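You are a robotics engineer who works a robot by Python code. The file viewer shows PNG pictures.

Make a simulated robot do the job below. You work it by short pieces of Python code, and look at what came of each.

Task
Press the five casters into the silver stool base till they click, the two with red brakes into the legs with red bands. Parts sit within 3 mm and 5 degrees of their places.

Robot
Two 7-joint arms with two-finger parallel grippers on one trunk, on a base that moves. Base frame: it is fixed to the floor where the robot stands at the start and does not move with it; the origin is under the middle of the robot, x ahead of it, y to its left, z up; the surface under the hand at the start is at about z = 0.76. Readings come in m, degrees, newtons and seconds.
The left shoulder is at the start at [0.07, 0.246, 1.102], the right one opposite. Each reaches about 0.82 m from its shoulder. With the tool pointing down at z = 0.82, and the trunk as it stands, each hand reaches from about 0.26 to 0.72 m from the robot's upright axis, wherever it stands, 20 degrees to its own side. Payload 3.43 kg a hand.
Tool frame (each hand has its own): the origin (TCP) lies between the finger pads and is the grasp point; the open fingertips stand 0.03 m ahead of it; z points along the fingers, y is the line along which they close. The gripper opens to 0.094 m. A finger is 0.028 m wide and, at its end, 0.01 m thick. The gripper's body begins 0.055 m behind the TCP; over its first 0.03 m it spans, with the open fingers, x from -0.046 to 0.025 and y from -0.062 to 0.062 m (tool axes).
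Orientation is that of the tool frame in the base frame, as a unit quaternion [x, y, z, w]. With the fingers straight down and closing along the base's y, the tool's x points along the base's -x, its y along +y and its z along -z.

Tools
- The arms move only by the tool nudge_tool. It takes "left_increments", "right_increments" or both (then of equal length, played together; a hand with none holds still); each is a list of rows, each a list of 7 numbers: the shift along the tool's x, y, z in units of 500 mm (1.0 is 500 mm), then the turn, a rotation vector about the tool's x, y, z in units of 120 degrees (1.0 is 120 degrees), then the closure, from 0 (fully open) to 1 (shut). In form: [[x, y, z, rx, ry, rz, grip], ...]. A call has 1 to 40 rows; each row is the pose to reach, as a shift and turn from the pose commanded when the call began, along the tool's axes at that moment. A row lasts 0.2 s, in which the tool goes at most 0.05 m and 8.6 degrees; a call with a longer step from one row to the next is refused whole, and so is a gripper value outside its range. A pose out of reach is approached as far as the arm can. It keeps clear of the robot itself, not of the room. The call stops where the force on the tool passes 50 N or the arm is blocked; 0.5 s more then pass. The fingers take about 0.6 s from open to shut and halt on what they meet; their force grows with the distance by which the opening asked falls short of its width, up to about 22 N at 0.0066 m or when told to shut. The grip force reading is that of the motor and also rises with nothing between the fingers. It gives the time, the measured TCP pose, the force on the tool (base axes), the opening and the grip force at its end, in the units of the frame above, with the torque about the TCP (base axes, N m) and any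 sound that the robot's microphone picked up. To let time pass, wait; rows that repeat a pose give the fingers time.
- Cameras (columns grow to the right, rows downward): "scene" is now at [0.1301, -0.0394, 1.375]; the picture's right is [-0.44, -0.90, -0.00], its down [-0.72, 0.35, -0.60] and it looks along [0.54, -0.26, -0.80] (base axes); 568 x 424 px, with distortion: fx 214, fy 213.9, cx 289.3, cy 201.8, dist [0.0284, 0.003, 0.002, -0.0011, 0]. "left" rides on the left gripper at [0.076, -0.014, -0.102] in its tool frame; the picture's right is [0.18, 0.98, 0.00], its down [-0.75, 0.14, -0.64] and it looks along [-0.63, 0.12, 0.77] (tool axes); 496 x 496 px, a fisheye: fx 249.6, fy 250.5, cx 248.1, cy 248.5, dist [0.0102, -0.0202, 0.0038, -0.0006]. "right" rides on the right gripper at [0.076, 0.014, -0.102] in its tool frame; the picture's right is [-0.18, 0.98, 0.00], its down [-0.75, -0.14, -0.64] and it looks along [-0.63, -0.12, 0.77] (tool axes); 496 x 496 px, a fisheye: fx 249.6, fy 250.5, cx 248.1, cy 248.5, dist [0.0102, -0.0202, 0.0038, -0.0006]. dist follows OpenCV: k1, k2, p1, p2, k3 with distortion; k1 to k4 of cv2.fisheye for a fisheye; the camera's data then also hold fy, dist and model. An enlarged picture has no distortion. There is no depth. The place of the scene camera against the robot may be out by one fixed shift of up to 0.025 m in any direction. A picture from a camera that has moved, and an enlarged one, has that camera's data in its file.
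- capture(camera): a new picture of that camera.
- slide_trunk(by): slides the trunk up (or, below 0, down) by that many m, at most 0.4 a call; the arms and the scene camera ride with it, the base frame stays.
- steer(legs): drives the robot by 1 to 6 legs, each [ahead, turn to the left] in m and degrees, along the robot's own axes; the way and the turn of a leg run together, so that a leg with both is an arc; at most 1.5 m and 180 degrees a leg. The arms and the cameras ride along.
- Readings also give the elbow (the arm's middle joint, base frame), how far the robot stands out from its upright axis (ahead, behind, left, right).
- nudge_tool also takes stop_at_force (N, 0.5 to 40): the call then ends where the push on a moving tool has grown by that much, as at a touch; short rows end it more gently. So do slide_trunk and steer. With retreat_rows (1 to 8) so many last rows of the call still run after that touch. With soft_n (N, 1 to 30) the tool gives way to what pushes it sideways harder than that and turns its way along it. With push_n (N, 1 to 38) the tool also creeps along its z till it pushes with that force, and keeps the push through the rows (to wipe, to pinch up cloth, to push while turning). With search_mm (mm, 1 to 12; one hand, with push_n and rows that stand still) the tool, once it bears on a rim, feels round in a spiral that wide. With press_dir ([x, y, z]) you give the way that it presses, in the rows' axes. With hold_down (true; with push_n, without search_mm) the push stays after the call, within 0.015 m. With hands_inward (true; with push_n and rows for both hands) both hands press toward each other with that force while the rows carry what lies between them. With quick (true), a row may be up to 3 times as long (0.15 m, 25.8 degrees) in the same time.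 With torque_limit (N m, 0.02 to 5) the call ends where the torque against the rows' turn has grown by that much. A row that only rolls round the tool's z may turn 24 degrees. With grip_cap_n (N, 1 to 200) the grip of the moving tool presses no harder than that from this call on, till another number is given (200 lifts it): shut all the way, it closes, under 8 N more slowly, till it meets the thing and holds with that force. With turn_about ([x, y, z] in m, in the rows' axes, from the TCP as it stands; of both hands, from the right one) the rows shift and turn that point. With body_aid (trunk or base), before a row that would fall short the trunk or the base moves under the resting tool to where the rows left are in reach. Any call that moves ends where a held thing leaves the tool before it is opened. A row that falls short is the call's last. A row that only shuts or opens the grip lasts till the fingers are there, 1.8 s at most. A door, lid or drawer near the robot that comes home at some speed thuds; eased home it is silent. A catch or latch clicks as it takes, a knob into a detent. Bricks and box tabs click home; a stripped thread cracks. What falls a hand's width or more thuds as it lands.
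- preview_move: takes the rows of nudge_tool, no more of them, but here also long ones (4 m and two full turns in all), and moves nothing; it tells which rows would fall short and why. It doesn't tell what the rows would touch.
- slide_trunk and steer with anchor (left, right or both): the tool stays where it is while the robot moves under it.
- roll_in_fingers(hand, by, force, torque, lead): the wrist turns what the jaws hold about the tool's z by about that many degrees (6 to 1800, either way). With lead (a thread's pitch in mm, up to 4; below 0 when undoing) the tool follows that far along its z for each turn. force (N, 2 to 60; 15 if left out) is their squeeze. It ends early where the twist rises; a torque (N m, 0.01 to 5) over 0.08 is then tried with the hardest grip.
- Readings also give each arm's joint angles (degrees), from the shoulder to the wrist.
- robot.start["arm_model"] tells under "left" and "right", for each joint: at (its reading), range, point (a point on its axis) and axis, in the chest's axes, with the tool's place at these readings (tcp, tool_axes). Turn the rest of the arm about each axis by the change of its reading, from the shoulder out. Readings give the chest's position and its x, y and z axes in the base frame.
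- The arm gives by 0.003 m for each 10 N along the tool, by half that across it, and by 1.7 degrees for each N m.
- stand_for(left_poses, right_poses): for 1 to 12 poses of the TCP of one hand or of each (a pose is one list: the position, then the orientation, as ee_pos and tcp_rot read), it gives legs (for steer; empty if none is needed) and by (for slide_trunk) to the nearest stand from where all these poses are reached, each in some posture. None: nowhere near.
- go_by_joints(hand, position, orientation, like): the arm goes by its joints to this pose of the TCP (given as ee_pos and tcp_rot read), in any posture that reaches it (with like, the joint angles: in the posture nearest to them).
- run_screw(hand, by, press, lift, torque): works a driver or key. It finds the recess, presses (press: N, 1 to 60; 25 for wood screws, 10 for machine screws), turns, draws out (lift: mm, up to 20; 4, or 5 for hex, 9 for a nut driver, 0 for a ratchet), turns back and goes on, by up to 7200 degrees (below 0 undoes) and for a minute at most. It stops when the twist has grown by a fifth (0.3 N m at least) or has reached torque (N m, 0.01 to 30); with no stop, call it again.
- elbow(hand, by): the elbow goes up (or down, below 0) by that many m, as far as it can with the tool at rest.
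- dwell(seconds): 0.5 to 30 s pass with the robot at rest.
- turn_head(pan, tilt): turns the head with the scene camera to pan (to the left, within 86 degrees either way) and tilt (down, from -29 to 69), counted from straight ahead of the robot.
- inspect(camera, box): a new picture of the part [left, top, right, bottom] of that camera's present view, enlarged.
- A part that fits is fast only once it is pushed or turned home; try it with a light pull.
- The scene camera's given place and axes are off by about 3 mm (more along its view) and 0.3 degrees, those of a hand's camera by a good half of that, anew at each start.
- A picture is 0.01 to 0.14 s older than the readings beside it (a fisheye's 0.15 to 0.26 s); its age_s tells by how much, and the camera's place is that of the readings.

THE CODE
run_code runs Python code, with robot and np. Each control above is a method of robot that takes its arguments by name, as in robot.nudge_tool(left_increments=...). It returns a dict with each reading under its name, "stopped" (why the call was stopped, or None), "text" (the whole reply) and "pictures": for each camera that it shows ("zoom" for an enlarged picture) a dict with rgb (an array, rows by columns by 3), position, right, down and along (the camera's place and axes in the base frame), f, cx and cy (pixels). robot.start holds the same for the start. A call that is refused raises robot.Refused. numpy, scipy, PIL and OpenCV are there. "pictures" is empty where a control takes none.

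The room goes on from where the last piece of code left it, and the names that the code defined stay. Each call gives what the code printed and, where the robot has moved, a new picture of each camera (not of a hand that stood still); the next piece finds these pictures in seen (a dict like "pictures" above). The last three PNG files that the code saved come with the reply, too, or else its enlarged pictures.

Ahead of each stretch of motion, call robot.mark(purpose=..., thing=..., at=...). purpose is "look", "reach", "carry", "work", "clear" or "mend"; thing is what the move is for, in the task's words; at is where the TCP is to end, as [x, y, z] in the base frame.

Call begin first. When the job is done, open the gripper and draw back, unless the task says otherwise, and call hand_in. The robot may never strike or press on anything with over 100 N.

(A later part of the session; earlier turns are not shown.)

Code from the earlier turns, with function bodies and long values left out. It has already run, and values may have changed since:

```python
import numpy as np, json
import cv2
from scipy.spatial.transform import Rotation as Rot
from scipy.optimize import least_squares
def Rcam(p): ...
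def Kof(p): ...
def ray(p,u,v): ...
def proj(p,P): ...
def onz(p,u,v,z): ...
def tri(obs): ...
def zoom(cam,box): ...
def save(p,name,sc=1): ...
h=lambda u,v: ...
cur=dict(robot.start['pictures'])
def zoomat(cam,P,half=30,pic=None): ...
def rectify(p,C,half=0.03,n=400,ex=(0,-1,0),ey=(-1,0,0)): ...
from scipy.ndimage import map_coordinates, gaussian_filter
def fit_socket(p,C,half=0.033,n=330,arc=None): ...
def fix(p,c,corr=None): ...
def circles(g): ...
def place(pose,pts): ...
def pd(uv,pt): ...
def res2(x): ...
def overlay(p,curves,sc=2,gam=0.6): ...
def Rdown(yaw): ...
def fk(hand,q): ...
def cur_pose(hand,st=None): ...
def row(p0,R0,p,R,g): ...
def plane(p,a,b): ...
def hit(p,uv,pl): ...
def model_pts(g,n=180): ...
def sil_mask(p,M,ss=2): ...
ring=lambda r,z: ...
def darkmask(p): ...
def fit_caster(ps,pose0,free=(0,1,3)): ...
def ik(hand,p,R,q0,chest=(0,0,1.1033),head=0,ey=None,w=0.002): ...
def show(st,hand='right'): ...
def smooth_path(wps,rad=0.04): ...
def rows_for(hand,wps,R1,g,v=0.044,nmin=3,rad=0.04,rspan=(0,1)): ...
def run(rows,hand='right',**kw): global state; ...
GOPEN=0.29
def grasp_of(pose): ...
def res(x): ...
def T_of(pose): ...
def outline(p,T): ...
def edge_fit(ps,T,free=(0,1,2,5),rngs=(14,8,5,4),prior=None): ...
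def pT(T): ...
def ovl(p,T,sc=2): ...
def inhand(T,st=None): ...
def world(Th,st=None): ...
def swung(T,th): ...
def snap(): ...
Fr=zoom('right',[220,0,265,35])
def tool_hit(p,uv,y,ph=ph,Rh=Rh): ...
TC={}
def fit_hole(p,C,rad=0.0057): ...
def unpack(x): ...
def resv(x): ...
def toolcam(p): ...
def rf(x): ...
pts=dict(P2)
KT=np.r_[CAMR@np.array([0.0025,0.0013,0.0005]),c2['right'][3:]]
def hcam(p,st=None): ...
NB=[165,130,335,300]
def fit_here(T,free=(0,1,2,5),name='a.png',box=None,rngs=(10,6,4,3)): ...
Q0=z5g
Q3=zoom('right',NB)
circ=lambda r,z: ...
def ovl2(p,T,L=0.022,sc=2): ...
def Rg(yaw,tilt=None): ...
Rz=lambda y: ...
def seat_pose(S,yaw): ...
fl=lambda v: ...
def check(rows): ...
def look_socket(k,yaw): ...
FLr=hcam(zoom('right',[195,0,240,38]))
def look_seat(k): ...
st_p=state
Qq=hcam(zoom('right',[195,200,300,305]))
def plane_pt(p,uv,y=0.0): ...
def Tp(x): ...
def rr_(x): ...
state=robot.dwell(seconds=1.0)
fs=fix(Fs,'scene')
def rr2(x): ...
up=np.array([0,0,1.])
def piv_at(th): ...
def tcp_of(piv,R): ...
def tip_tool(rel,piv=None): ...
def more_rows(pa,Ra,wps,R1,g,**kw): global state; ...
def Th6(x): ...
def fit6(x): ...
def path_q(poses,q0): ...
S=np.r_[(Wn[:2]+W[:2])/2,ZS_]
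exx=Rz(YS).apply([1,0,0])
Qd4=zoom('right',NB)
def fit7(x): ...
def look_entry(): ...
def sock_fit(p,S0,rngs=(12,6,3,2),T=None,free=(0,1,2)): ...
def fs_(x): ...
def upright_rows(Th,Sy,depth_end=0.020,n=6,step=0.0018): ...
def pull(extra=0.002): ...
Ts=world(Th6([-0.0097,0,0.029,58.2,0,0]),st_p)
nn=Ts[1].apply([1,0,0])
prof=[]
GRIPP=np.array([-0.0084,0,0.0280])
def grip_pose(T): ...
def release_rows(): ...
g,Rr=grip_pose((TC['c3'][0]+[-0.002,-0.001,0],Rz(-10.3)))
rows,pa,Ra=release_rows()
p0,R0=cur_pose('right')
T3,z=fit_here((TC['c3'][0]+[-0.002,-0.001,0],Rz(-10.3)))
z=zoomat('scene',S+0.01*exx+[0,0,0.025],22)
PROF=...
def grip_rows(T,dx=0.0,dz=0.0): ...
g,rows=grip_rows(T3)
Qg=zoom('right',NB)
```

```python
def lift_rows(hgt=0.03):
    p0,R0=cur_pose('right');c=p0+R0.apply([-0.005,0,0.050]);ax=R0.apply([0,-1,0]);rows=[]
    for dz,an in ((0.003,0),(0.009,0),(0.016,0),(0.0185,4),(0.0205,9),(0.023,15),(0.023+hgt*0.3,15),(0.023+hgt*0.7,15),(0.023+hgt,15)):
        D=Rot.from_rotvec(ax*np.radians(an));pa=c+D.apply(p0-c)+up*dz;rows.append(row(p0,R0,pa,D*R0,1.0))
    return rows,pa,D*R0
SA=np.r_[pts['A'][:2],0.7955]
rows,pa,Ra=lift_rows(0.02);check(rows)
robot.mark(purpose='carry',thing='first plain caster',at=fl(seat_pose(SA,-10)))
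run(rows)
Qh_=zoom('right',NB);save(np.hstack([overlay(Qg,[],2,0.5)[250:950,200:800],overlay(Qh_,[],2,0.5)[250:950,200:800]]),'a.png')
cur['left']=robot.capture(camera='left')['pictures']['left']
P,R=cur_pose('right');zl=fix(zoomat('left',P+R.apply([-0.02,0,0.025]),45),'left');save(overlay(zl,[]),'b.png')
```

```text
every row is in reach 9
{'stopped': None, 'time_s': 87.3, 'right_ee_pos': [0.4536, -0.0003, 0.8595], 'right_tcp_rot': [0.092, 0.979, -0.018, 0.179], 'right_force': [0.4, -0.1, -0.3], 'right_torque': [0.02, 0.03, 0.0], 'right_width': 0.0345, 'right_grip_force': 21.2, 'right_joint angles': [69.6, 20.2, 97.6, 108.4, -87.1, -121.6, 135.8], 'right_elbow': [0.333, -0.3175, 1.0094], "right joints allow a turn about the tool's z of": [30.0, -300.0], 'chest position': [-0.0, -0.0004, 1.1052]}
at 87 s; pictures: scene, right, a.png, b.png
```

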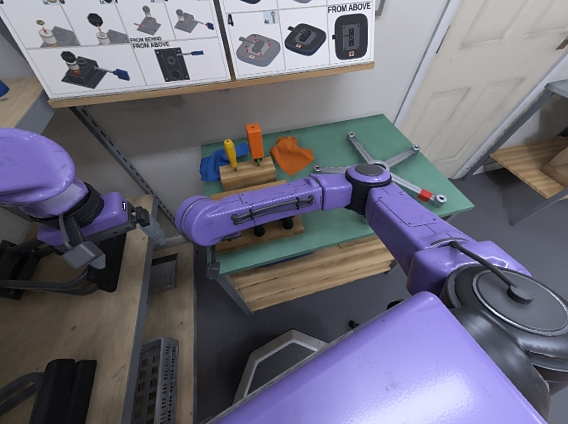

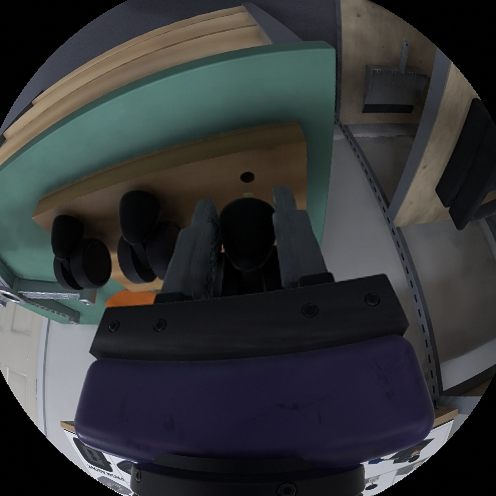

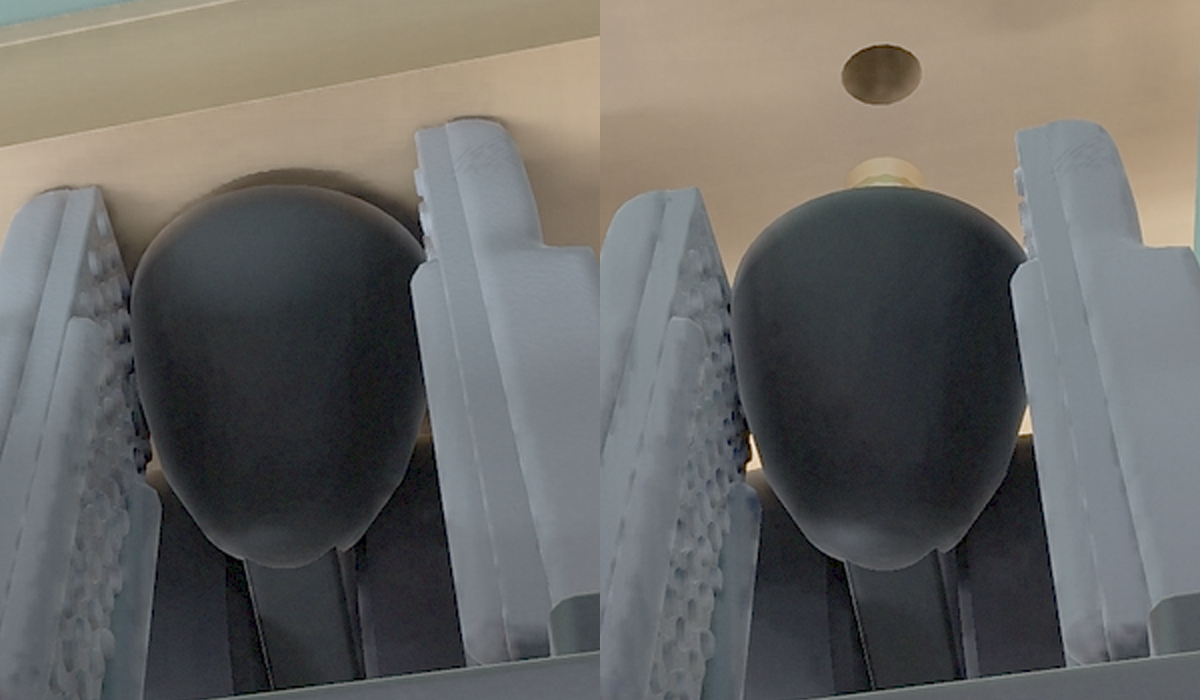

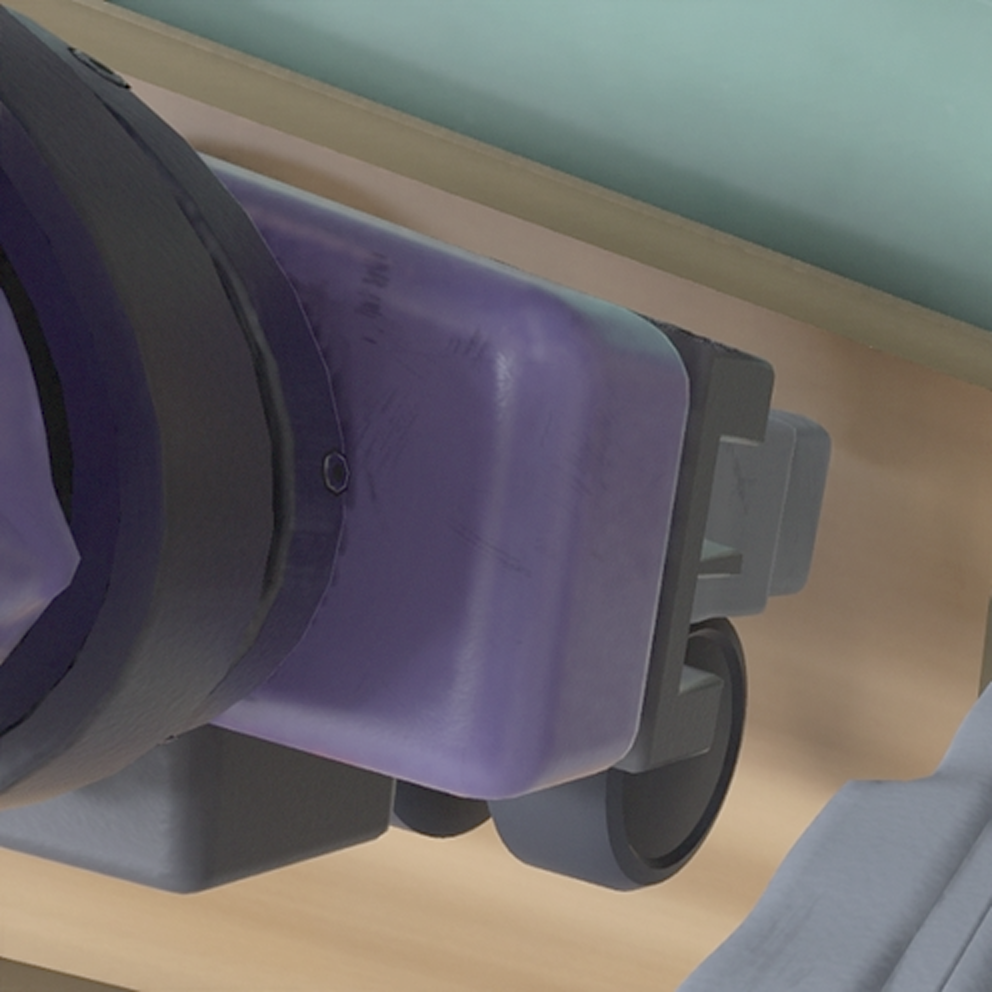

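```python
YS=-12.0;Re=Rg(YS,22.5);PIV=np.array([-0.0075,0,0.028])
hov=SA+[0,0,0.012]-Re.apply(tip_tool(7.5))
rows=rows_for('right',[[0.565,-0.02,0.88],[0.555,-0.22,0.88],hov+[0,0,0.02],hov],Re,1.0,v=0.03,rad=0.04);check(rows)
run(rows)
DOME=np.vstack([circ(r,z)[:-1:5] for r,z in PROF]);STM=np.vstack([circ(0.0054,-0.0185)[:-1:5],circ(0.0054,-0.003)[:-1:5],circ(0.0039,-0.02)[:-1:5]])
FING=[np.array([[x,s*y,z] for x in (-0.0145,0.0145) for y,z in ((0.0168,0.031),(0.04,0.031),(0.0168,-0.06),(0.04,-0.06))]) for s in (1,-1)]+[np.array([[0.0113+dx,s*y,z] for dx in (-0.0035,0.0035) for y in (0.0138,0.02) for z in (0.005,-0.06)]) for s in (1,-1)]
def hull_samples(p,M,T,step=4):
    UV=proj(p,T[1].apply(M)+T[0]);H=cv2.convexHull(UV.astype(np.float32),returnPoints=False).ravel();c=UV.mean(0);out=[]
    for a,b in zip(H,np.roll(H,-1)):
        e=UV[b]-UV[a];L=np.linalg.norm(e)
        if L<0.3: continue
        n=np.array([e[1],-e[0]])/L;n=n if n@(UV[a]-c)>0 else -n;m=max(1,int(L/step))
        out+=[(M[a]*(1-t)+M[b]*t,UV[a]+e*t,n) for t in (np.arange(m)+.5)/m]
    return out,UV[H].astype(np.float32)
def pinch_fit(Q,x0,zsd=0.001,name=None):
    p=fix(toolcam(Q),'right',KT);im=gaussian_filter(np.log(np.asarray(p['rgb'],float)+15),(0.8,0.8,0));x=np.array(x0,float)
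    occ=[cv2.convexHull(proj(p,f).astype(np.float32)) for f in (FING[0],FING[2])]
    for rg in (10,6,3,2):
        T=Th6(np.r_[x,0]);sd,hd=hull_samples(p,DOME,T);ss,_=hull_samples(p,STM,T)
        ins=lambda poly,u,m:cv2.pointPolygonTest(poly,(float(u[0]),float(u[1])),True)>-m
        L=[s for s in sd if not any(ins(o,s[1],rg+2) for o in occ) and not(s[0][2]>0.036 and abs(s[0][1])<0.007)]+[s for s in ss if not ins(hd,s[1],rg+3)]
        M,U,N=[np.array(a) for a in zip(*L)];s=np.arange(-rg-1,rg+1.01,0.25);Qq_=U[:,None]+s[None,:,None]*N[:,None]
        pr=np.stack([map_coordinates(im[...,c],[Qq_[...,1],Qq_[...,0]],order=1,mode='nearest') for c in range(3)],-1)
        gm=np.linalg.norm(pr[:,8:]-pr[:,:-8],axis=-1);j=gm.argmax(1);ok=gm.max(1)>0.05;E=(U+s[j+4][:,None]*N)[ok]
        def f(v):
            t=Th6(np.r_[v,0]);return np.r_[((proj(p,t[1].apply(M[ok])+t[0])-E)*N[ok]).sum(1),np.full(9,(v[2]-x0[2])/zsd*0.5),v[4]*0.5]
        r=least_squares(f,x,x_scale=[1e-3]*3+[1,1],loss='cauchy',f_scale=max(0.7,rg/4));x=r.x
    T=Th6(np.r_[x,0])
    if name:
        im=overlay(p,[],2,0.5)
        for u in proj(p,T[1].apply(M)+T[0])[::2]: cv2.circle(im,(int(u[0]*2+.5),int(u[1]*2+.5)),1,(255,255,0),-1)
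        save(im,name)
    return x,T,np.median(np.abs(r.fun))
for nm,Q,x0 in (('c5 at grip',Q3,[-0.0084,0,0.0275,6,0]),('c5 at entry',Qd4,[-0.0093,0,0.0293,19,-1.5]),('c3 lifted',Qh_,[-0.007,0,0.0275,7.5,0])):
    print(nm,pinch_fit(Q,x0,0.005)[::2])
Qn=zoom('right',NB);x3,TH3,e=pinch_fit(Qn,[-0.007,0,0.028,7.5,0],name='a.png');print('now',x3,e)
def look_hover(Th,S0):
    Qe=hcam(zoom('right',[207,145,287,225]));Tn=world(Th);tip=Tn[1].apply([0,0,-0.02])+Tn[0]
    Sy,e,n=sock_fit(Qe,S0,(24,12,6,3,2),T=Tn);print('socket',Sy,round(e,2),n,'tip-socket',Rz(-YS).apply(tip-Sy),'axis',Rz(-YS).apply(Tn[1].apply([0,0,1])))
    save(overlay(Qe,[circ(0.0155,0)+Sy,circ(0.0072,0)[::2]+Sy,Tn[1].apply(circ(0.0054,-0.0185)[::2])+Tn[0]],2,0.7),'b.png');return Sy,tip
Sy,tip=look_hover(TH3,SA)
```

```text
every row is in reach 25
{'stopped': None, 'time_s': 92.8, 'right_ee_pos': [0.599, -0.3879, 0.8535], 'right_tcp_rot': [0.102, 0.975, -0.02, 0.195], 'right_force': [-0.4, -0.5, -1.2], 'right_torque': [0.0, 0.03, 0.02], 'right_width': 0.0345, 'right_grip_force': 21.9, 'right_joint angles': [59.5, 62.3, 117.2, 91.2, -93.1, -85.5, 64.6], 'right_elbow': [0.2149, -0.4894, 1.0381], "right joints allow a turn about the tool's z of": [100.0, -230.0], 'chest position': [0.0001, -0.0006, 1.1056]}
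c5 at grip (array([-0.0087, -0.0001,  0.0289,  7.1904, -0.3989]), np.float64(0.2131020546960605))
c5 at entry (array([-0.0106, -0.0001,  0.0294, 12.8475, -2.3941]), np.float64(0.412620498985338))
c3 lifted (array([-0.0064, -0.0002,  0.0285,  8.6299,  1.9479]), np.float64(0.23037218176141525))
now [-0.0067 -0.0004  0.0275  4.0604  0.6817] 0.4069321830561633
socket [ 0.6192 -0.3922  0.7944] 0.6 216 tip-socket [ 0.004  -0.      0.0128] axis [-0.3182 -0.013   0.9479]
at 93 s; pictures: scene, right, a.png, b.png
```

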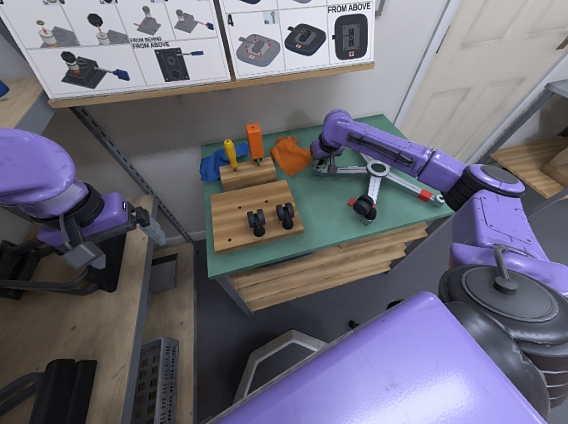

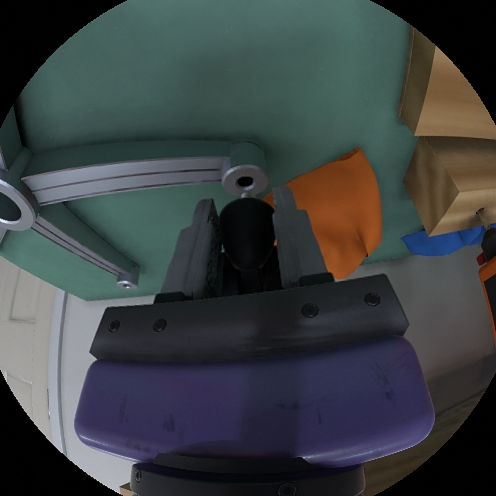

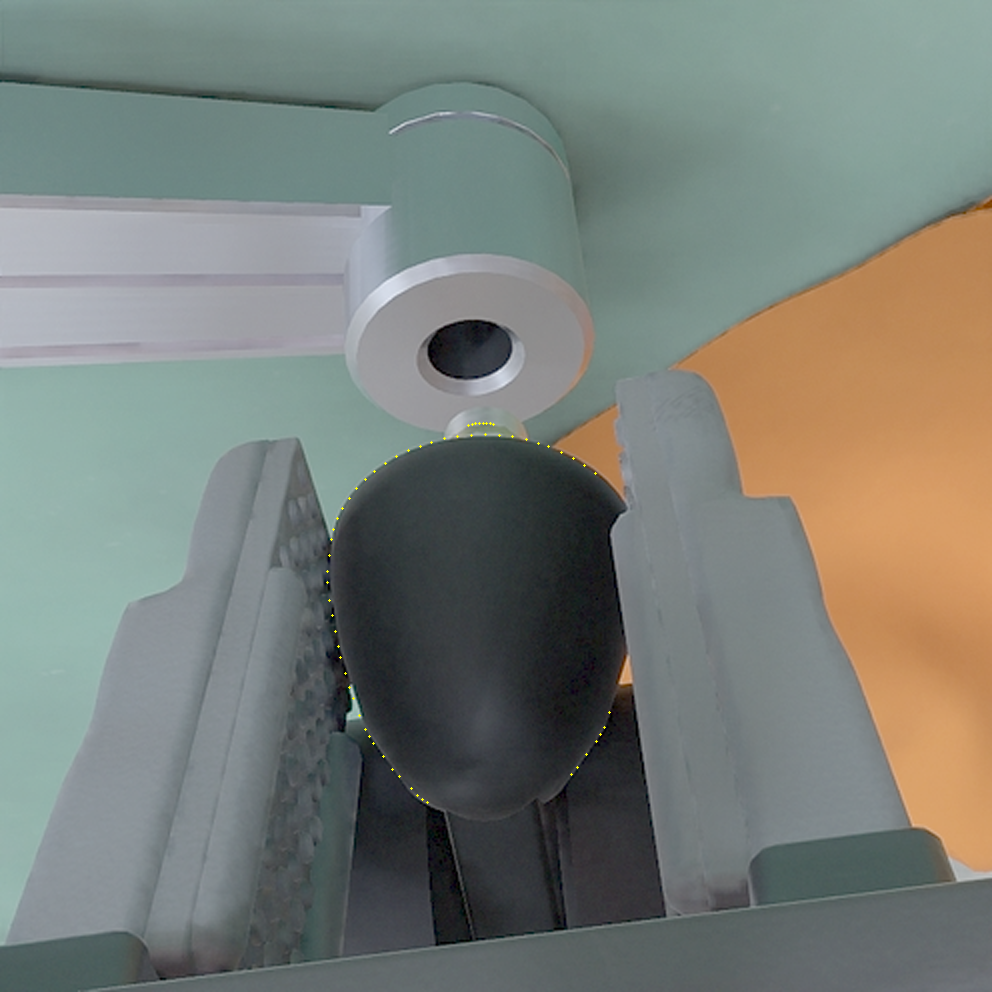

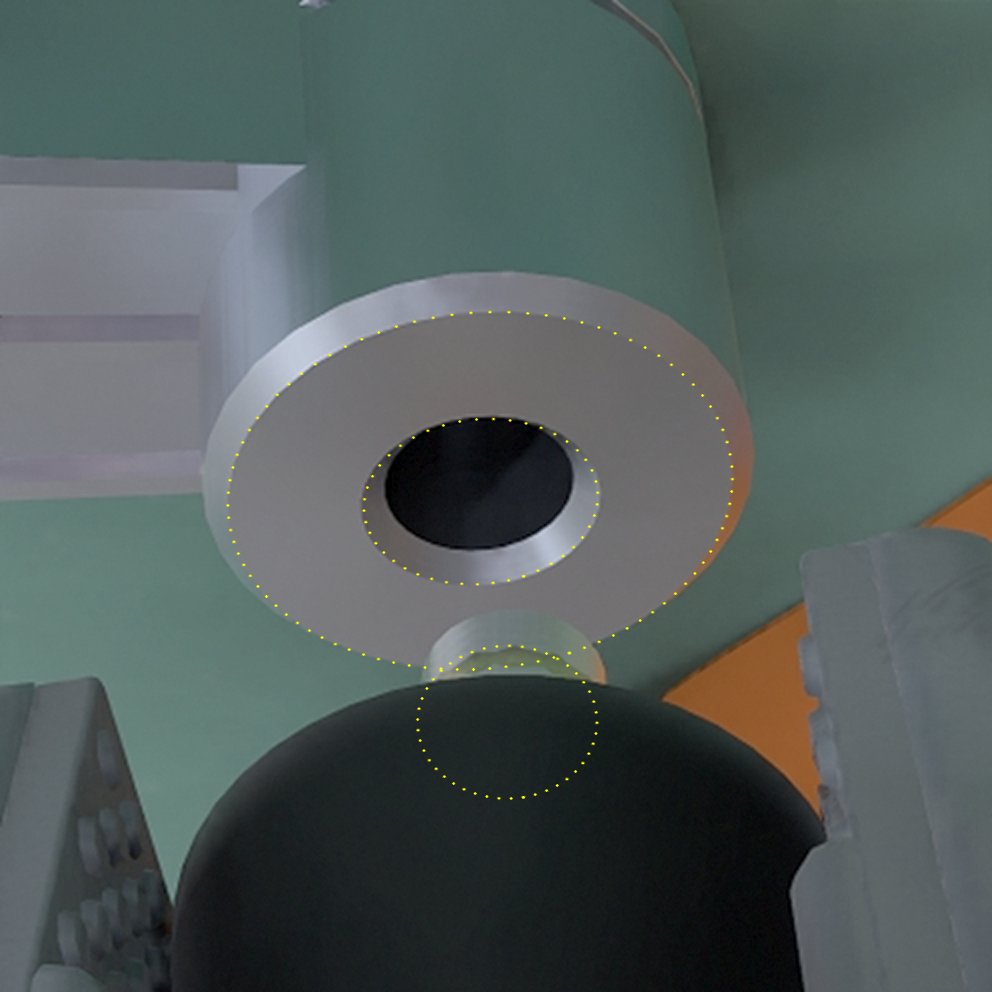

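```python
x3,TH3,e=pinch_fit(Qh_,[-0.0064,0,0.0285,8.5,1.5]);print(x3,e)
def to_mouth(Th,Sy):
    Tn=world(Th);tip=Tn[1].apply([0,0,-0.02])+Tn[0]
    p0,R0=cur_pose('right');d=Sy+Rz(YS).apply([0.0007,0,0.002])-tip;print('move',Rz(-YS).apply(d))
    rows=rows_for('right',[p0+d*[1,1,0.5],p0+d],R0,1.0,v=0.0045,rad=0.003)
    run(rows,stop_at_force=3)
    return look_hover(Th,Sy)
Sy,tip=to_mouth(TH3,Sy)
```

```text
[-0.0064 -0.0002  0.0284  8.6066  1.9578] 0.2423040773383631
move [-0.0015 -0.0007 -0.0093]
{'stopped': None, 'time_s': 94.0, 'right_ee_pos': [0.5976, -0.3873, 0.8446], 'right_tcp_rot': [0.102, 0.975, -0.02, 0.195], 'right_force': [0.3, 0.1, -1.3], 'right_torque': [-0.03, 0.04, -0.01], 'right_width': 0.0345, 'right_grip_force': 21.2, 'right_joint angles': [57.3, 62.1, 118.6, 91.2, -94.3, -84.8, 64.3], 'right_elbow': [0.2138, -0.493, 1.033], "right joints allow a turn about the tool's z of": [100.0, -230.0], 'chest position': [0.0001, -0.0006, 1.1057]}
socket [ 0.6203 -0.3917  0.7952] 0.41 142 tip-socket [-0.0003  0.0003  0.0016] axis [-0.2419 -0.0352  0.9697]
at 94 s; pictures: scene, right, b.png
```

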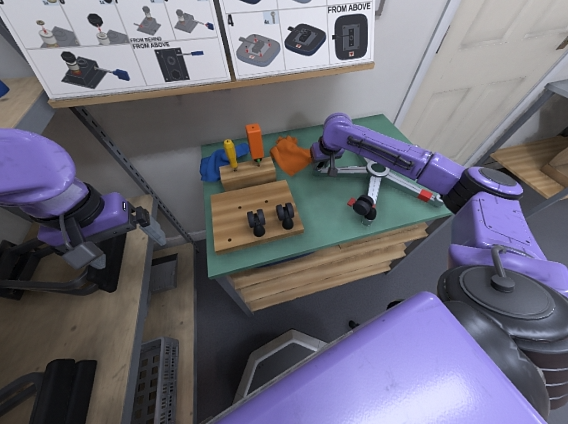

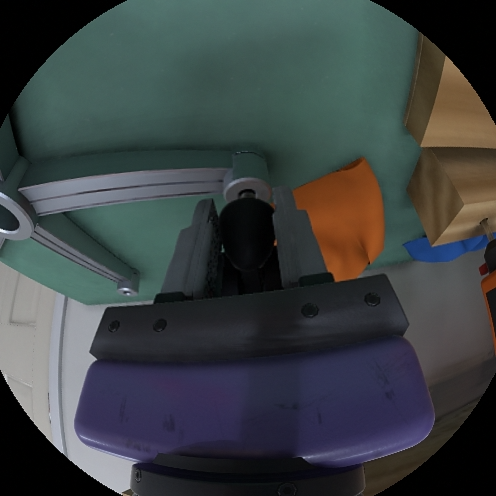

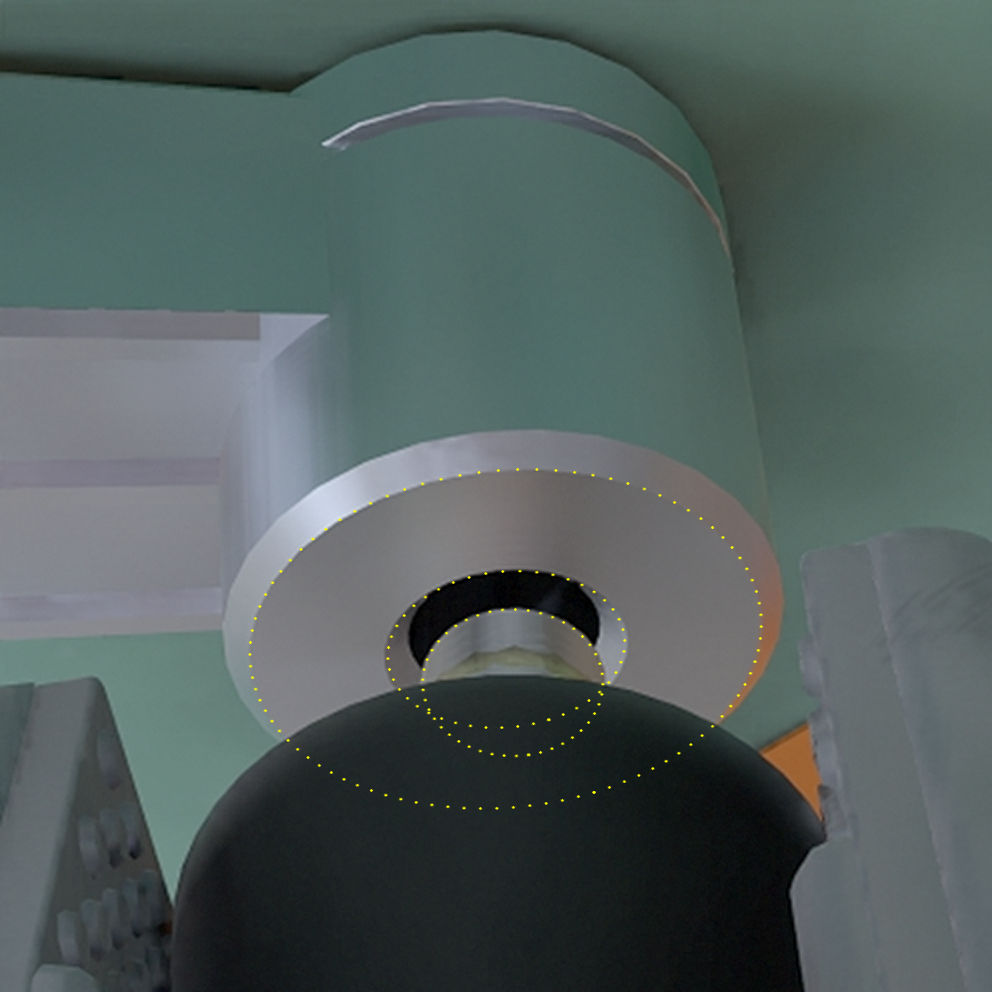

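```python
def insert_rows(Th,Sy):
    p0,R0=cur_pose('right');Tn=world(Th);tip=Tn[1].apply([0,0,-0.02])+Tn[0];ax=Tn[1].apply([0,0,1])
    d=Sy+Rz(YS).apply([0.0007,0,-0.0042])-tip;n=max(3,int(np.ceil(-d[2]/0.0013)))
    rows=[row(p0,R0,p0+d*[min(1,2*i/n),min(1,2*i/n),i/n],R0,1.0) for i in range(1,n+1)]
    p1=p0+d;c=tip+d+ax*0.0025
    rv=np.cross(ax,up);rv*=np.arcsin(np.linalg.norm(rv))/np.linalg.norm(rv)
    for i in range(1,6):
        f=i/5;D=Rot.from_rotvec(rv*f);p=c+D.apply(p1-c)-up*0.002*f*f;rows.append(row(p0,R0,p,D*R0,1.0))
    for i in range(1,7): rows.append(row(p0,R0,p-up*0.0138*i/6,D*R0,1.0))
    return rows,p-up*0.0138
def insert(Th,Sy,thing):
    rows,pe=insert_rows(Th,Sy);check(rows)
    robot.mark(purpose='work',thing=thing,at=fl(pe))
    run(rows,stop_at_force=5);print('from seat',cur_pose('right')[0]-pe)
    save(overlay(zoom('right',NB),[],2,0.6),'a.png');return pe
def press(pe):
    p0,R0=cur_pose('right');d=p0[2]-pe[2]+0.0062
    rows=[row(p0,R0,p0-up*d*i/5,R0,1.0) for i in range(1,6)];rows+=[rows[-1]]*2
    run(rows,stop_at_force=30);print('from seat',cur_pose('right')[0]-pe)
pe=insert(TH3,Sy,'first plain caster')
```

```text
every row is in reach 16
{'stopped': None, 'time_s': 97.5, 'right_ee_pos': [0.61, -0.3885, 0.8281], 'right_tcp_rot': [0.1, 0.992, -0.024, 0.076], 'right_force': [-1.6, -0.3, 0.8], 'right_torque': [-0.05, -0.03, -0.02], 'right_width': 0.0345, 'right_grip_force': 21.6, 'right_joint angles': [62.9, 51.1, 116.7, 73.5, -82.7, -99.9, 61.2], 'right_elbow': [0.256, -0.4579, 1.0234], "right joints allow a turn about the tool's z of": [110.0, -230.0], 'chest position': [-0.0002, 0.0003, 1.1052]}
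from seat [-0.0002  0.0001  0.0011]
at 98 s; pictures: scene, right, a.png
```

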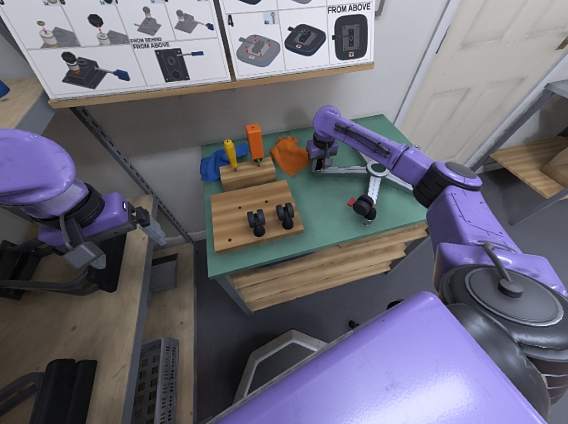

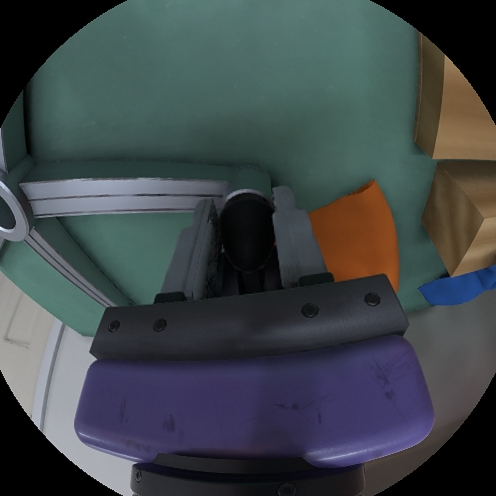

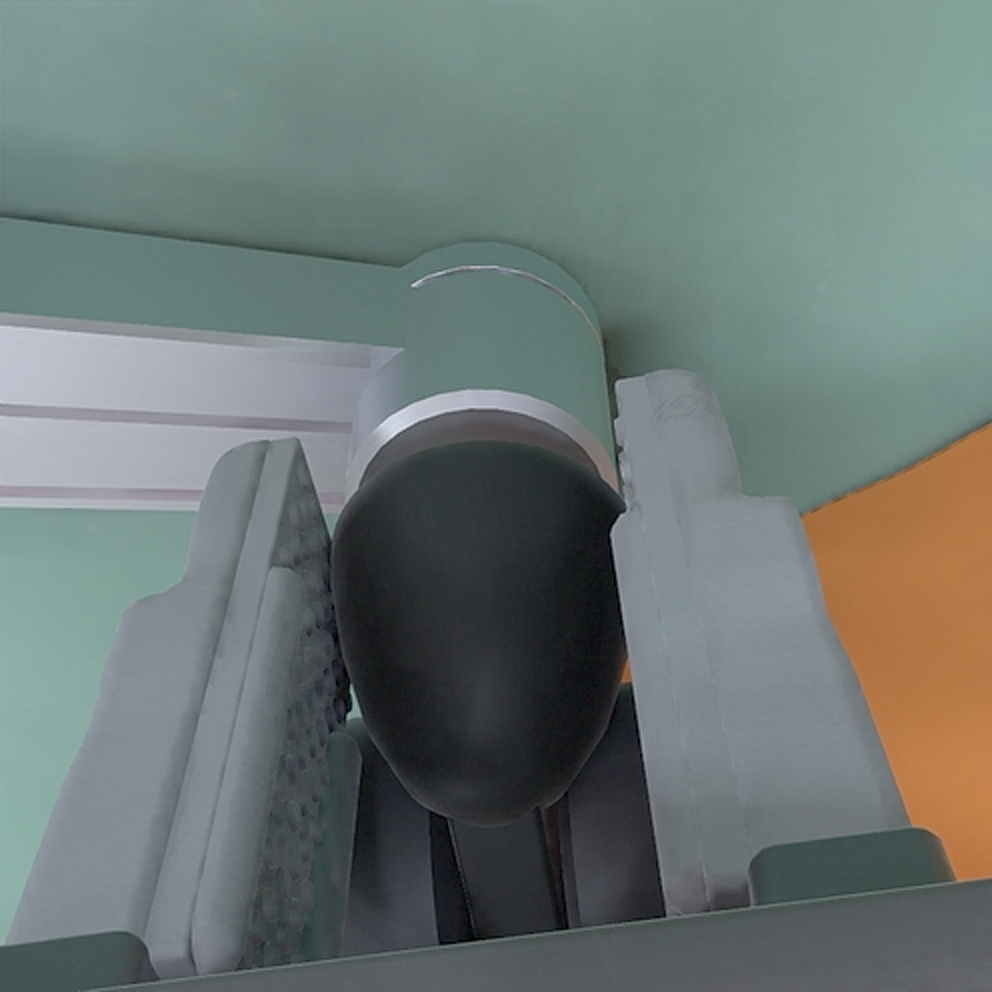

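```python
press(pe)
if state.get('heard'): pull(0.0035)
save(overlay(zoom('right',NB),[],2,0.6),'a.png')
```

```text
{'stopped': None, 'time_s': 99.1, 'left_mean force': [0.12, -0.08, -0.28], 'right_ee_pos': [0.6107, -0.3885, 0.8264], 'right_tcp_rot': [0.099, 0.992, -0.025, 0.078], 'right_force': [0.1, -1.1, 12.3], 'right_mean force': [-0.36, -0.94, 12.39], 'right_torque': [-0.08, -0.07, 0.02], 'right_width': 0.0345, 'right_grip_force': 21.6, 'right_joint angles': [62.9, 51.0, 116.4, 73.1, -83.0, -99.4, 60.8], 'right_elbow': [0.2557, -0.4532, 1.0248], "right joints allow a turn about the tool's z of": [110.0, -230.0], 'chest position': [-0.0012, 0.0009, 1.1063]}
from seat [ 0.0005  0.0001 -0.0006]
at 99 s; pictures: scene, a.png
```

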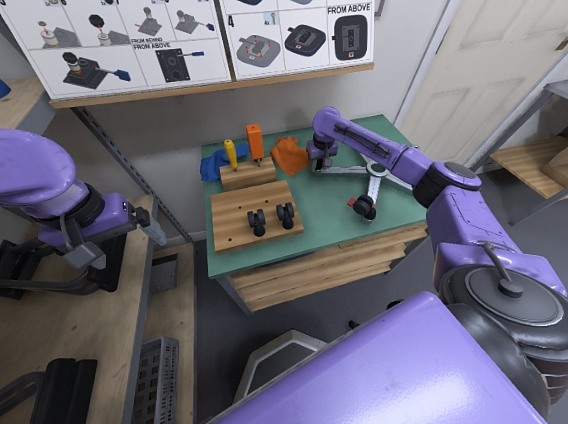

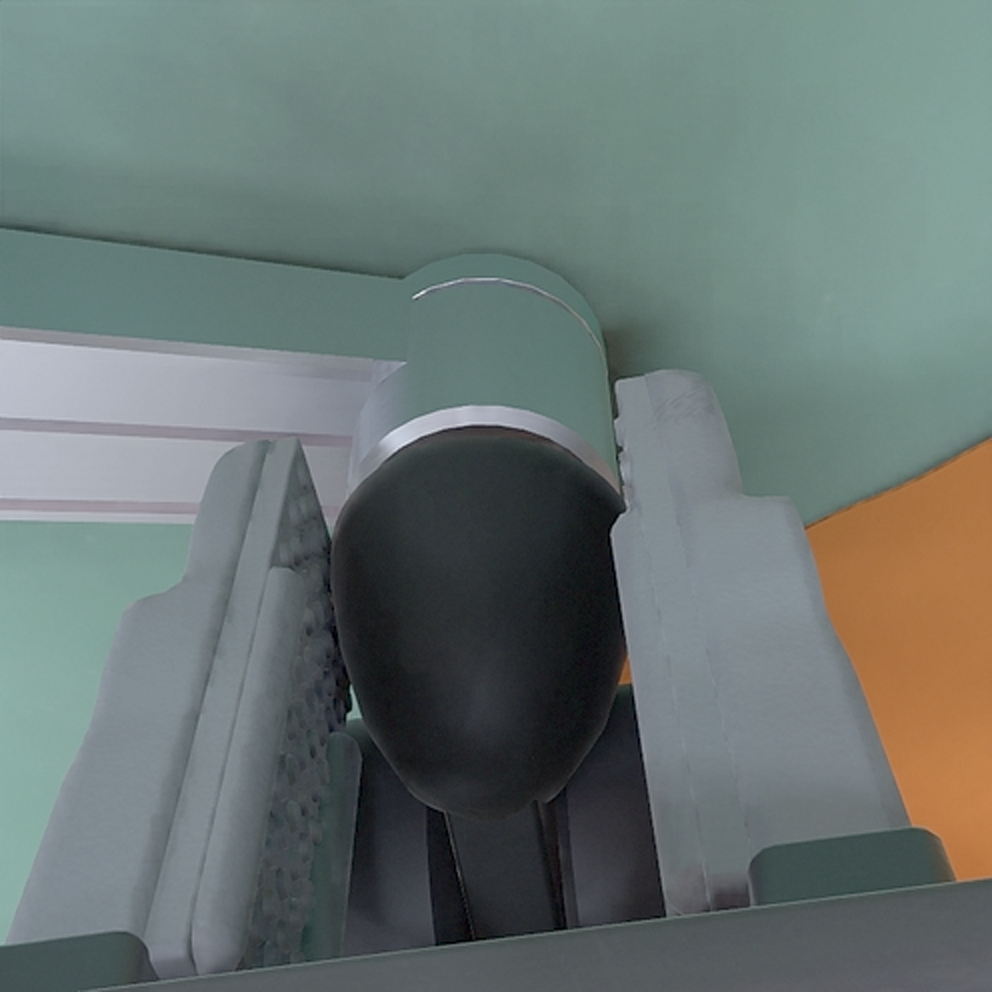

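```python
def press_more(d):
    p0,R0=cur_pose('right')
    rows=[row(p0,R0,p0-up*d*f,R0,1.0) for f in (0.5,1,1,1)]
    run(rows,stop_at_force=30);print('from seat',cur_pose('right')[0]-pe)
press_more(0.0035)
if state.get('heard'): pull(0.0035)
save(overlay(zoom('right',NB),[],2,0.6),'a.png')
```

```text
{'stopped': None, 'time_s': 100.1, 'left_mean force': [-0.29, -0.06, -0.04], 'right_ee_pos': [0.6084, -0.3886, 0.8266], 'right_tcp_rot': [0.101, 0.991, -0.025, 0.079], 'right_force': [-2.9, -1.7, 15.9], 'right_mean force': [-0.59, -1.43, 16.16], 'right_torque': [-0.11, -0.16, 0.03], 'right_width': 0.0345, 'right_grip_force': 21.9, 'right_joint angles': [62.8, 51.0, 116.2, 73.1, -83.3, -98.9, 60.7], 'right_elbow': [0.2547, -0.455, 1.0248], "right joints allow a turn about the tool's z of": [110.0, -230.0], 'chest position': [-0.0025, 0.0009, 1.105], 'heard': 'snap'}
from seat [-0.0018 -0.     -0.0004]
{'stopped': None, 'time_s': 101.2, 'left_mean force': [0.12, 0.26, -0.1], 'right_ee_pos': [0.6088, -0.3887, 0.8267], 'right_tcp_rot': [0.1, 0.992, -0.024, 0.073], 'right_force': [-2.3, 1.2, 1.4], 'right_mean force': [-2.84, 0.69, 2.03], 'right_torque': [-0.04, 0.03, -0.01], 'right_width': 0.0345, 'right_grip_force': 21.5, 'right_joint angles': [63.4, 51.0, 115.8, 72.9, -82.3, -99.7, 60.9], 'right_elbow': [0.2563, -0.4549, 1.0275], "right joints allow a turn about the tool's z of": [110.0, -230.0], 'chest position': [-0.0005, 0.0003, 1.1046]}
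rose [ 0.0004 -0.0001  0.0001]
at 101 s; pictures: scene, a.png
```

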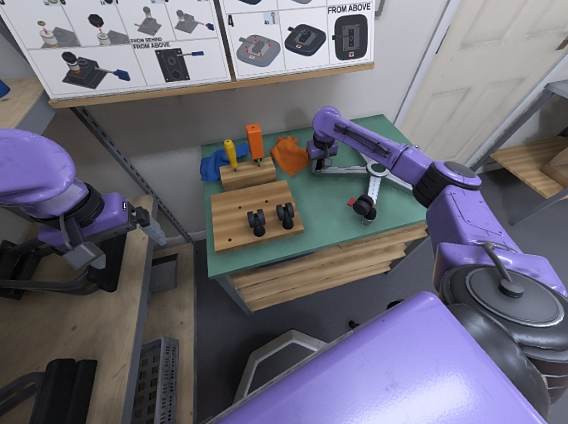

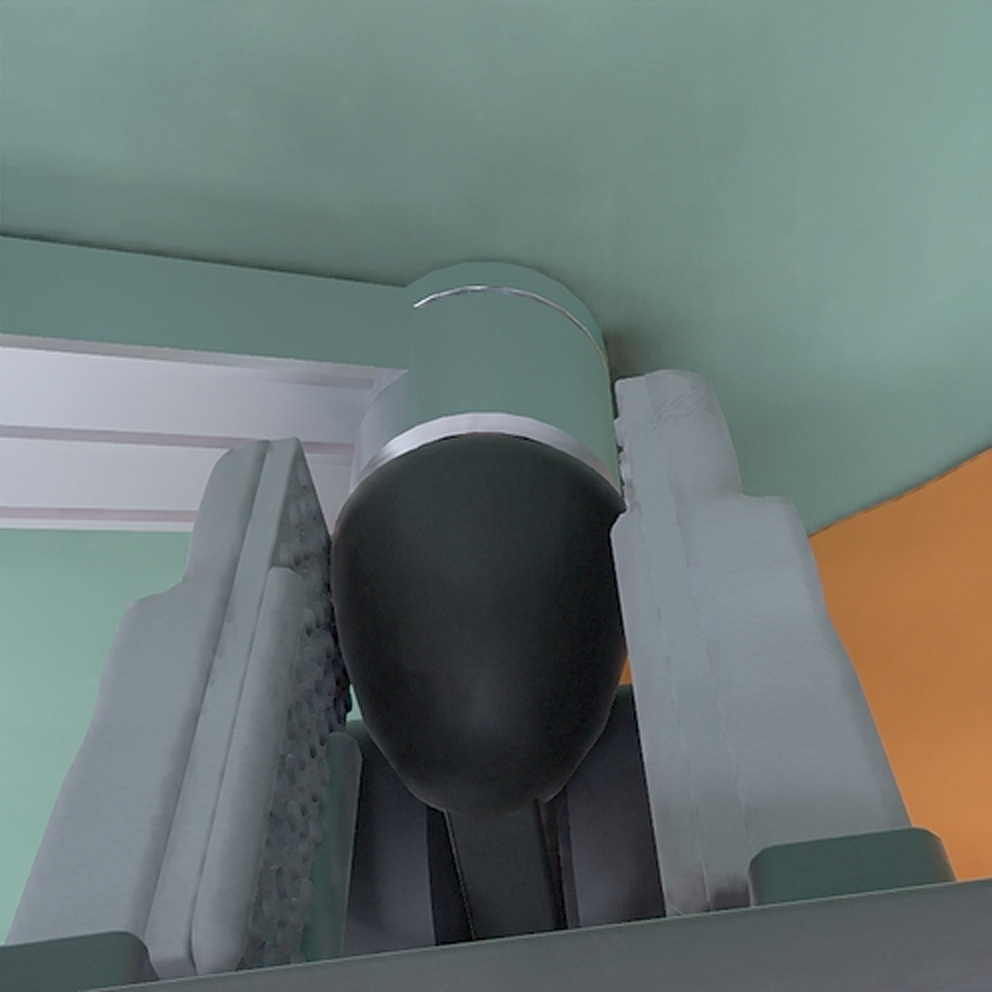

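```python
pull(0.003)
# pose of the caster on the floor, from the stored pictures
def floor_mask_fit(ps,T0):
    return edge_fit(ps,T0,range(6),rngs=(20,12,8,5,3))
Rf=Rz(-165)*Rot.from_euler('y',30,degrees=True)
Tf0=(np.array([0.1252,-0.4176,0.056])-Rf.apply([0.0035,0,0.040]),Rf)
Frr=hcam(Fr,{'right_ee_pos':[0.4698,-0.3466,0.9034],'right_tcp_rot':[-0.084,0.996,0.003,0.002]})
for ps in ([FLr],[FLr,fs]):
    TF,e=edge_fit(ps,Tf0,(0,1,2,5),rngs=(20,12,8,5,3));print(pT(TF),e)
save(np.hstack([ovl2(FLr,TF,0.02,1),cv2.resize(ovl2(fs,TF,0.02,1),(669,496))]),'a.png')
print({k:state[k] for k in ('trunk travel left (down, up)','stands out','robot x, y, heading','left_joint angles','left_elbow')})
```

```text
{'stopped': None, 'time_s': 102.3, 'left_mean force': [-0.36, -0.45, -0.16], 'right_ee_pos': [0.6088, -0.3887, 0.8267], 'right_tcp_rot': [0.1, 0.992, -0.024, 0.072], 'right_force': [-0.6, 1.7, -4.8], 'right_mean force': [-0.73, 1.6, -4.04], 'right_torque': [-0.05, 0.07, -0.03], 'right_width': 0.0345, 'right_grip_force': 21.9, 'right_joint angles': [63.5, 51.1, 115.7, 73.2, -82.1, -99.9, 61.1], 'right_elbow': [0.2601, -0.4546, 1.0288], "right joints allow a turn about the tool's z of": [110.0, -230.0], 'chest position': [0.0, -0.0008, 1.1055]}
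rose [0. 0. 0.]
[ 0.1451 -0.4115  0.0184] rpy [  -0.88   29.99 -166.76] 0.7799258586462134
[ 0.1459 -0.4112  0.0254] rpy [  -0.55   30.   -166.1 ] 1.1318642961426215
{'trunk travel left (down, up)': [-0.686, 0.154], 'stands out': [0.649, 0.272, 0.342, 0.528], 'robot x, y, heading': [-0.0026, -0.0008, -0.0], 'left_joint angles': [164.0, 8.8, 19.5, 116.8, -1.0, -60.6, 43.7], 'left_elbow': [0.1793, 0.2807, 1.3772]}
at 102 s; pictures: scene, a.png
```

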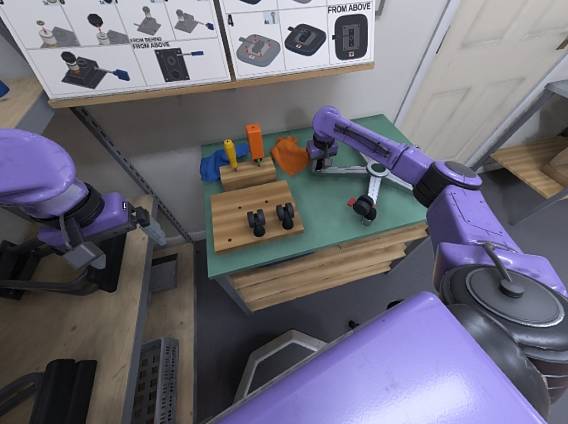

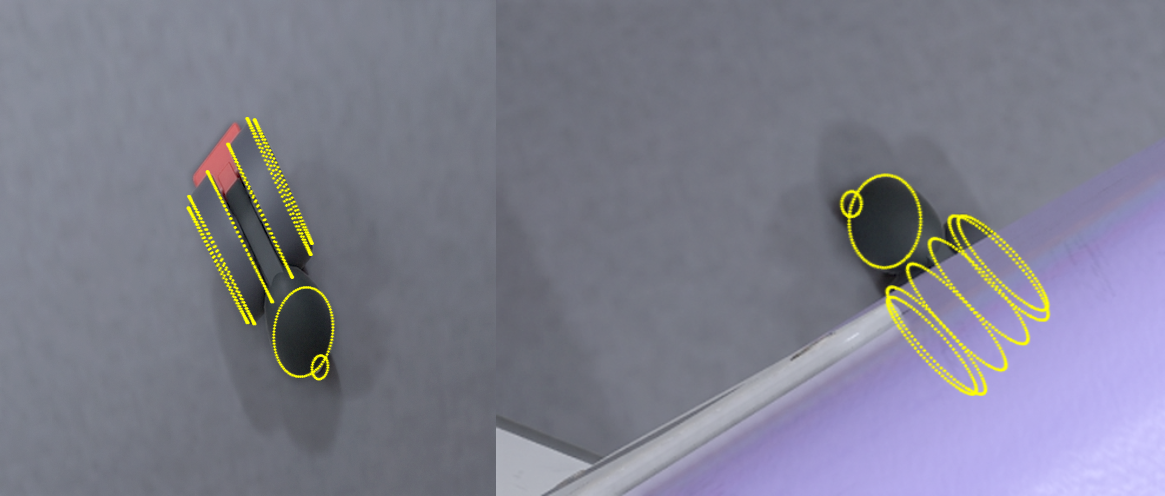

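```python
def release(thing):
    rows,pa,Ra=release_rows();robot.mark(purpose='clear',thing=thing,at=fl(pa+[0,0,0.085]));run(rows)
release('first plain caster')
p0,R0=cur_pose('right')
wp=[p0+[0,0,0.10],[0.33,-0.60,0.94],[0.12,-0.61,0.90]]
rows=rows_for('right',wp,Rg(-100,0),GOPEN,v=0.044,rad=0.06,rspan=(0.18,1));check(rows)
Pth=[(p0+R0.apply(np.array(r[:3])*.5),R0*Rot.from_rotvec(np.array(r[3:6])*120,degrees=True)) for r in rows[1::3]+rows[-1:]]
for t in np.linspace(0.1,1,10): Pth.append((np.array([0.12,-0.61,0.90])*(1-t)+t*np.array([0.125,-0.43,0.46])+[0,-0.06*np.sin(np.pi*t),0],Rg(-100-66.5*t,-15*t)))
print(path_q(Pth,np.array(state['right_joint angles'])).round(2).tolist())
robot.mark(purpose='mend',thing='dropped caster with red brake',at=[0.142,-0.412,0.045])
run(rows)
```

```text
{'stopped': None, 'time_s': 103.2, 'right_ee_pos': [0.6116, -0.3881, 0.8274], 'right_tcp_rot': [0.1, 0.992, -0.024, 0.072], 'right_force': [-0.2, 0.2, 0.0], 'right_torque': [0.04, 0.02, 0.02], 'right_width': 0.0666, 'right_grip_force': 0.0, 'right_joint angles': [63.6, 51.0, 115.7, 73.0, -82.0, -100.0, 61.0], 'right_elbow': [0.2601, -0.4546, 1.0288], "right joints allow a turn about the tool's z of": [110.0, -230.0], 'chest position': [-0.0003, -0.0007, 1.1056]}
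every row is in reach 22
[[65.0, 51.0, 116.0, 73.0, -81.0, -102.0, 62.0, 0.0, 0.26, -0.46, 1.03], [70.0, 54.0, 117.0, 78.0, -73.0, -112.0, 67.0, 0.0, 0.25, -0.47, 1.05], [61.0, 73.0, 127.0, 94.0, -65.0, -116.0, 80.0, 0.0, 0.17, -0.52, 1.07], [59.0, 97.0, 121.0, 104.0, -58.0, -104.0, 87.0, 0.0, 0.07, -0.54, 1.12], [62.0, 118.0, 110.0, 109.0, -53.0, -95.0, 89.0, 0.0, -0.02, -0.52, 1.17], [65.0, 136.0, 99.0, 117.0, -53.0, -87.0, 93.0, 0.0, -0.1, -0.47, 1.19], [78.0, 145.0, 90.0, 119.0, -56.0, -95.0, 100.0, 2.0, -0.15, -0.44, 1.15], [74.0, 145.0, 90.0, 118.0, -55.0, -93.0, 99.0, 9.0, -0.14, -0.44, 1.17], [77.0, 145.0, 82.0, 117.0, -61.0, -85.0, 102.0, 0.0, -0.15, -0.44, 1.15], [80.0, 142.0, 74.0, 115.0, -66.0, -79.0, 106.0, 0.0, -0.14, -0.45, 1.13], [82.0, 139.0, 66.0, 112.0, -70.0, -72.0, 110.0, 0.0, -0.13, -0.46, 1.12], [86.0, 137.0, 58.0, 109.0, -75.0, -65.0, 114.0, 0.0, -0.12, -0.46, 1.1], [90.0, 134.0, 49.0, 106.0, -79.0, -57.0, 119.0, 0.0, -0.12, -0.47, 1.08], [97.0, 133.0, 38.0, 103.0, -85.0, -49.0, 124.0, 0.0, -0.11, -0.47, 1.06], [105.0, 134.0, 28.0, 100.0, -92.0, -44.0, 131.0, 0.0, -0.11, -0.46, 1.03], [115.0, 139.0, 19.0, 96.0, -102.0, -40.0, 138.0, 0.0, -0.11, -0.44, 0.99], [123.0, 145.0, 11.0, 92.0, -111.0, -35.0, 145.0, 0.0, -0.11, -0.42, 0.95], [130.0, 145.0, -1.0, 85.0, -124.0, -24.0, 158.0, 0.0, -0.09, -0.41, 0.93]]
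{'stopped': None, 'time_s': 110.6, 'right_ee_pos': [0.1195, -0.612, 0.8984], 'right_tcp_rot': [0.765, 0.644, 0.003, 0.003], 'right_force': [0.6, -0.1, 0.7], 'right_torque': [-0.02, 0.01, -0.03], 'right_width': 0.0666, 'right_grip_force': 0.1, 'right_joint angles': [167.9, 25.7, -81.3, 119.2, 25.5, -40.0, 15.5], 'right_elbow': [0.1237, -0.3993, 1.3452], "right joints allow a turn about the tool's z of": [180.0, -190.0], 'chest position': [0.0001, 0.0007, 1.1049]}
at 111 s; pictures: scene, right
```

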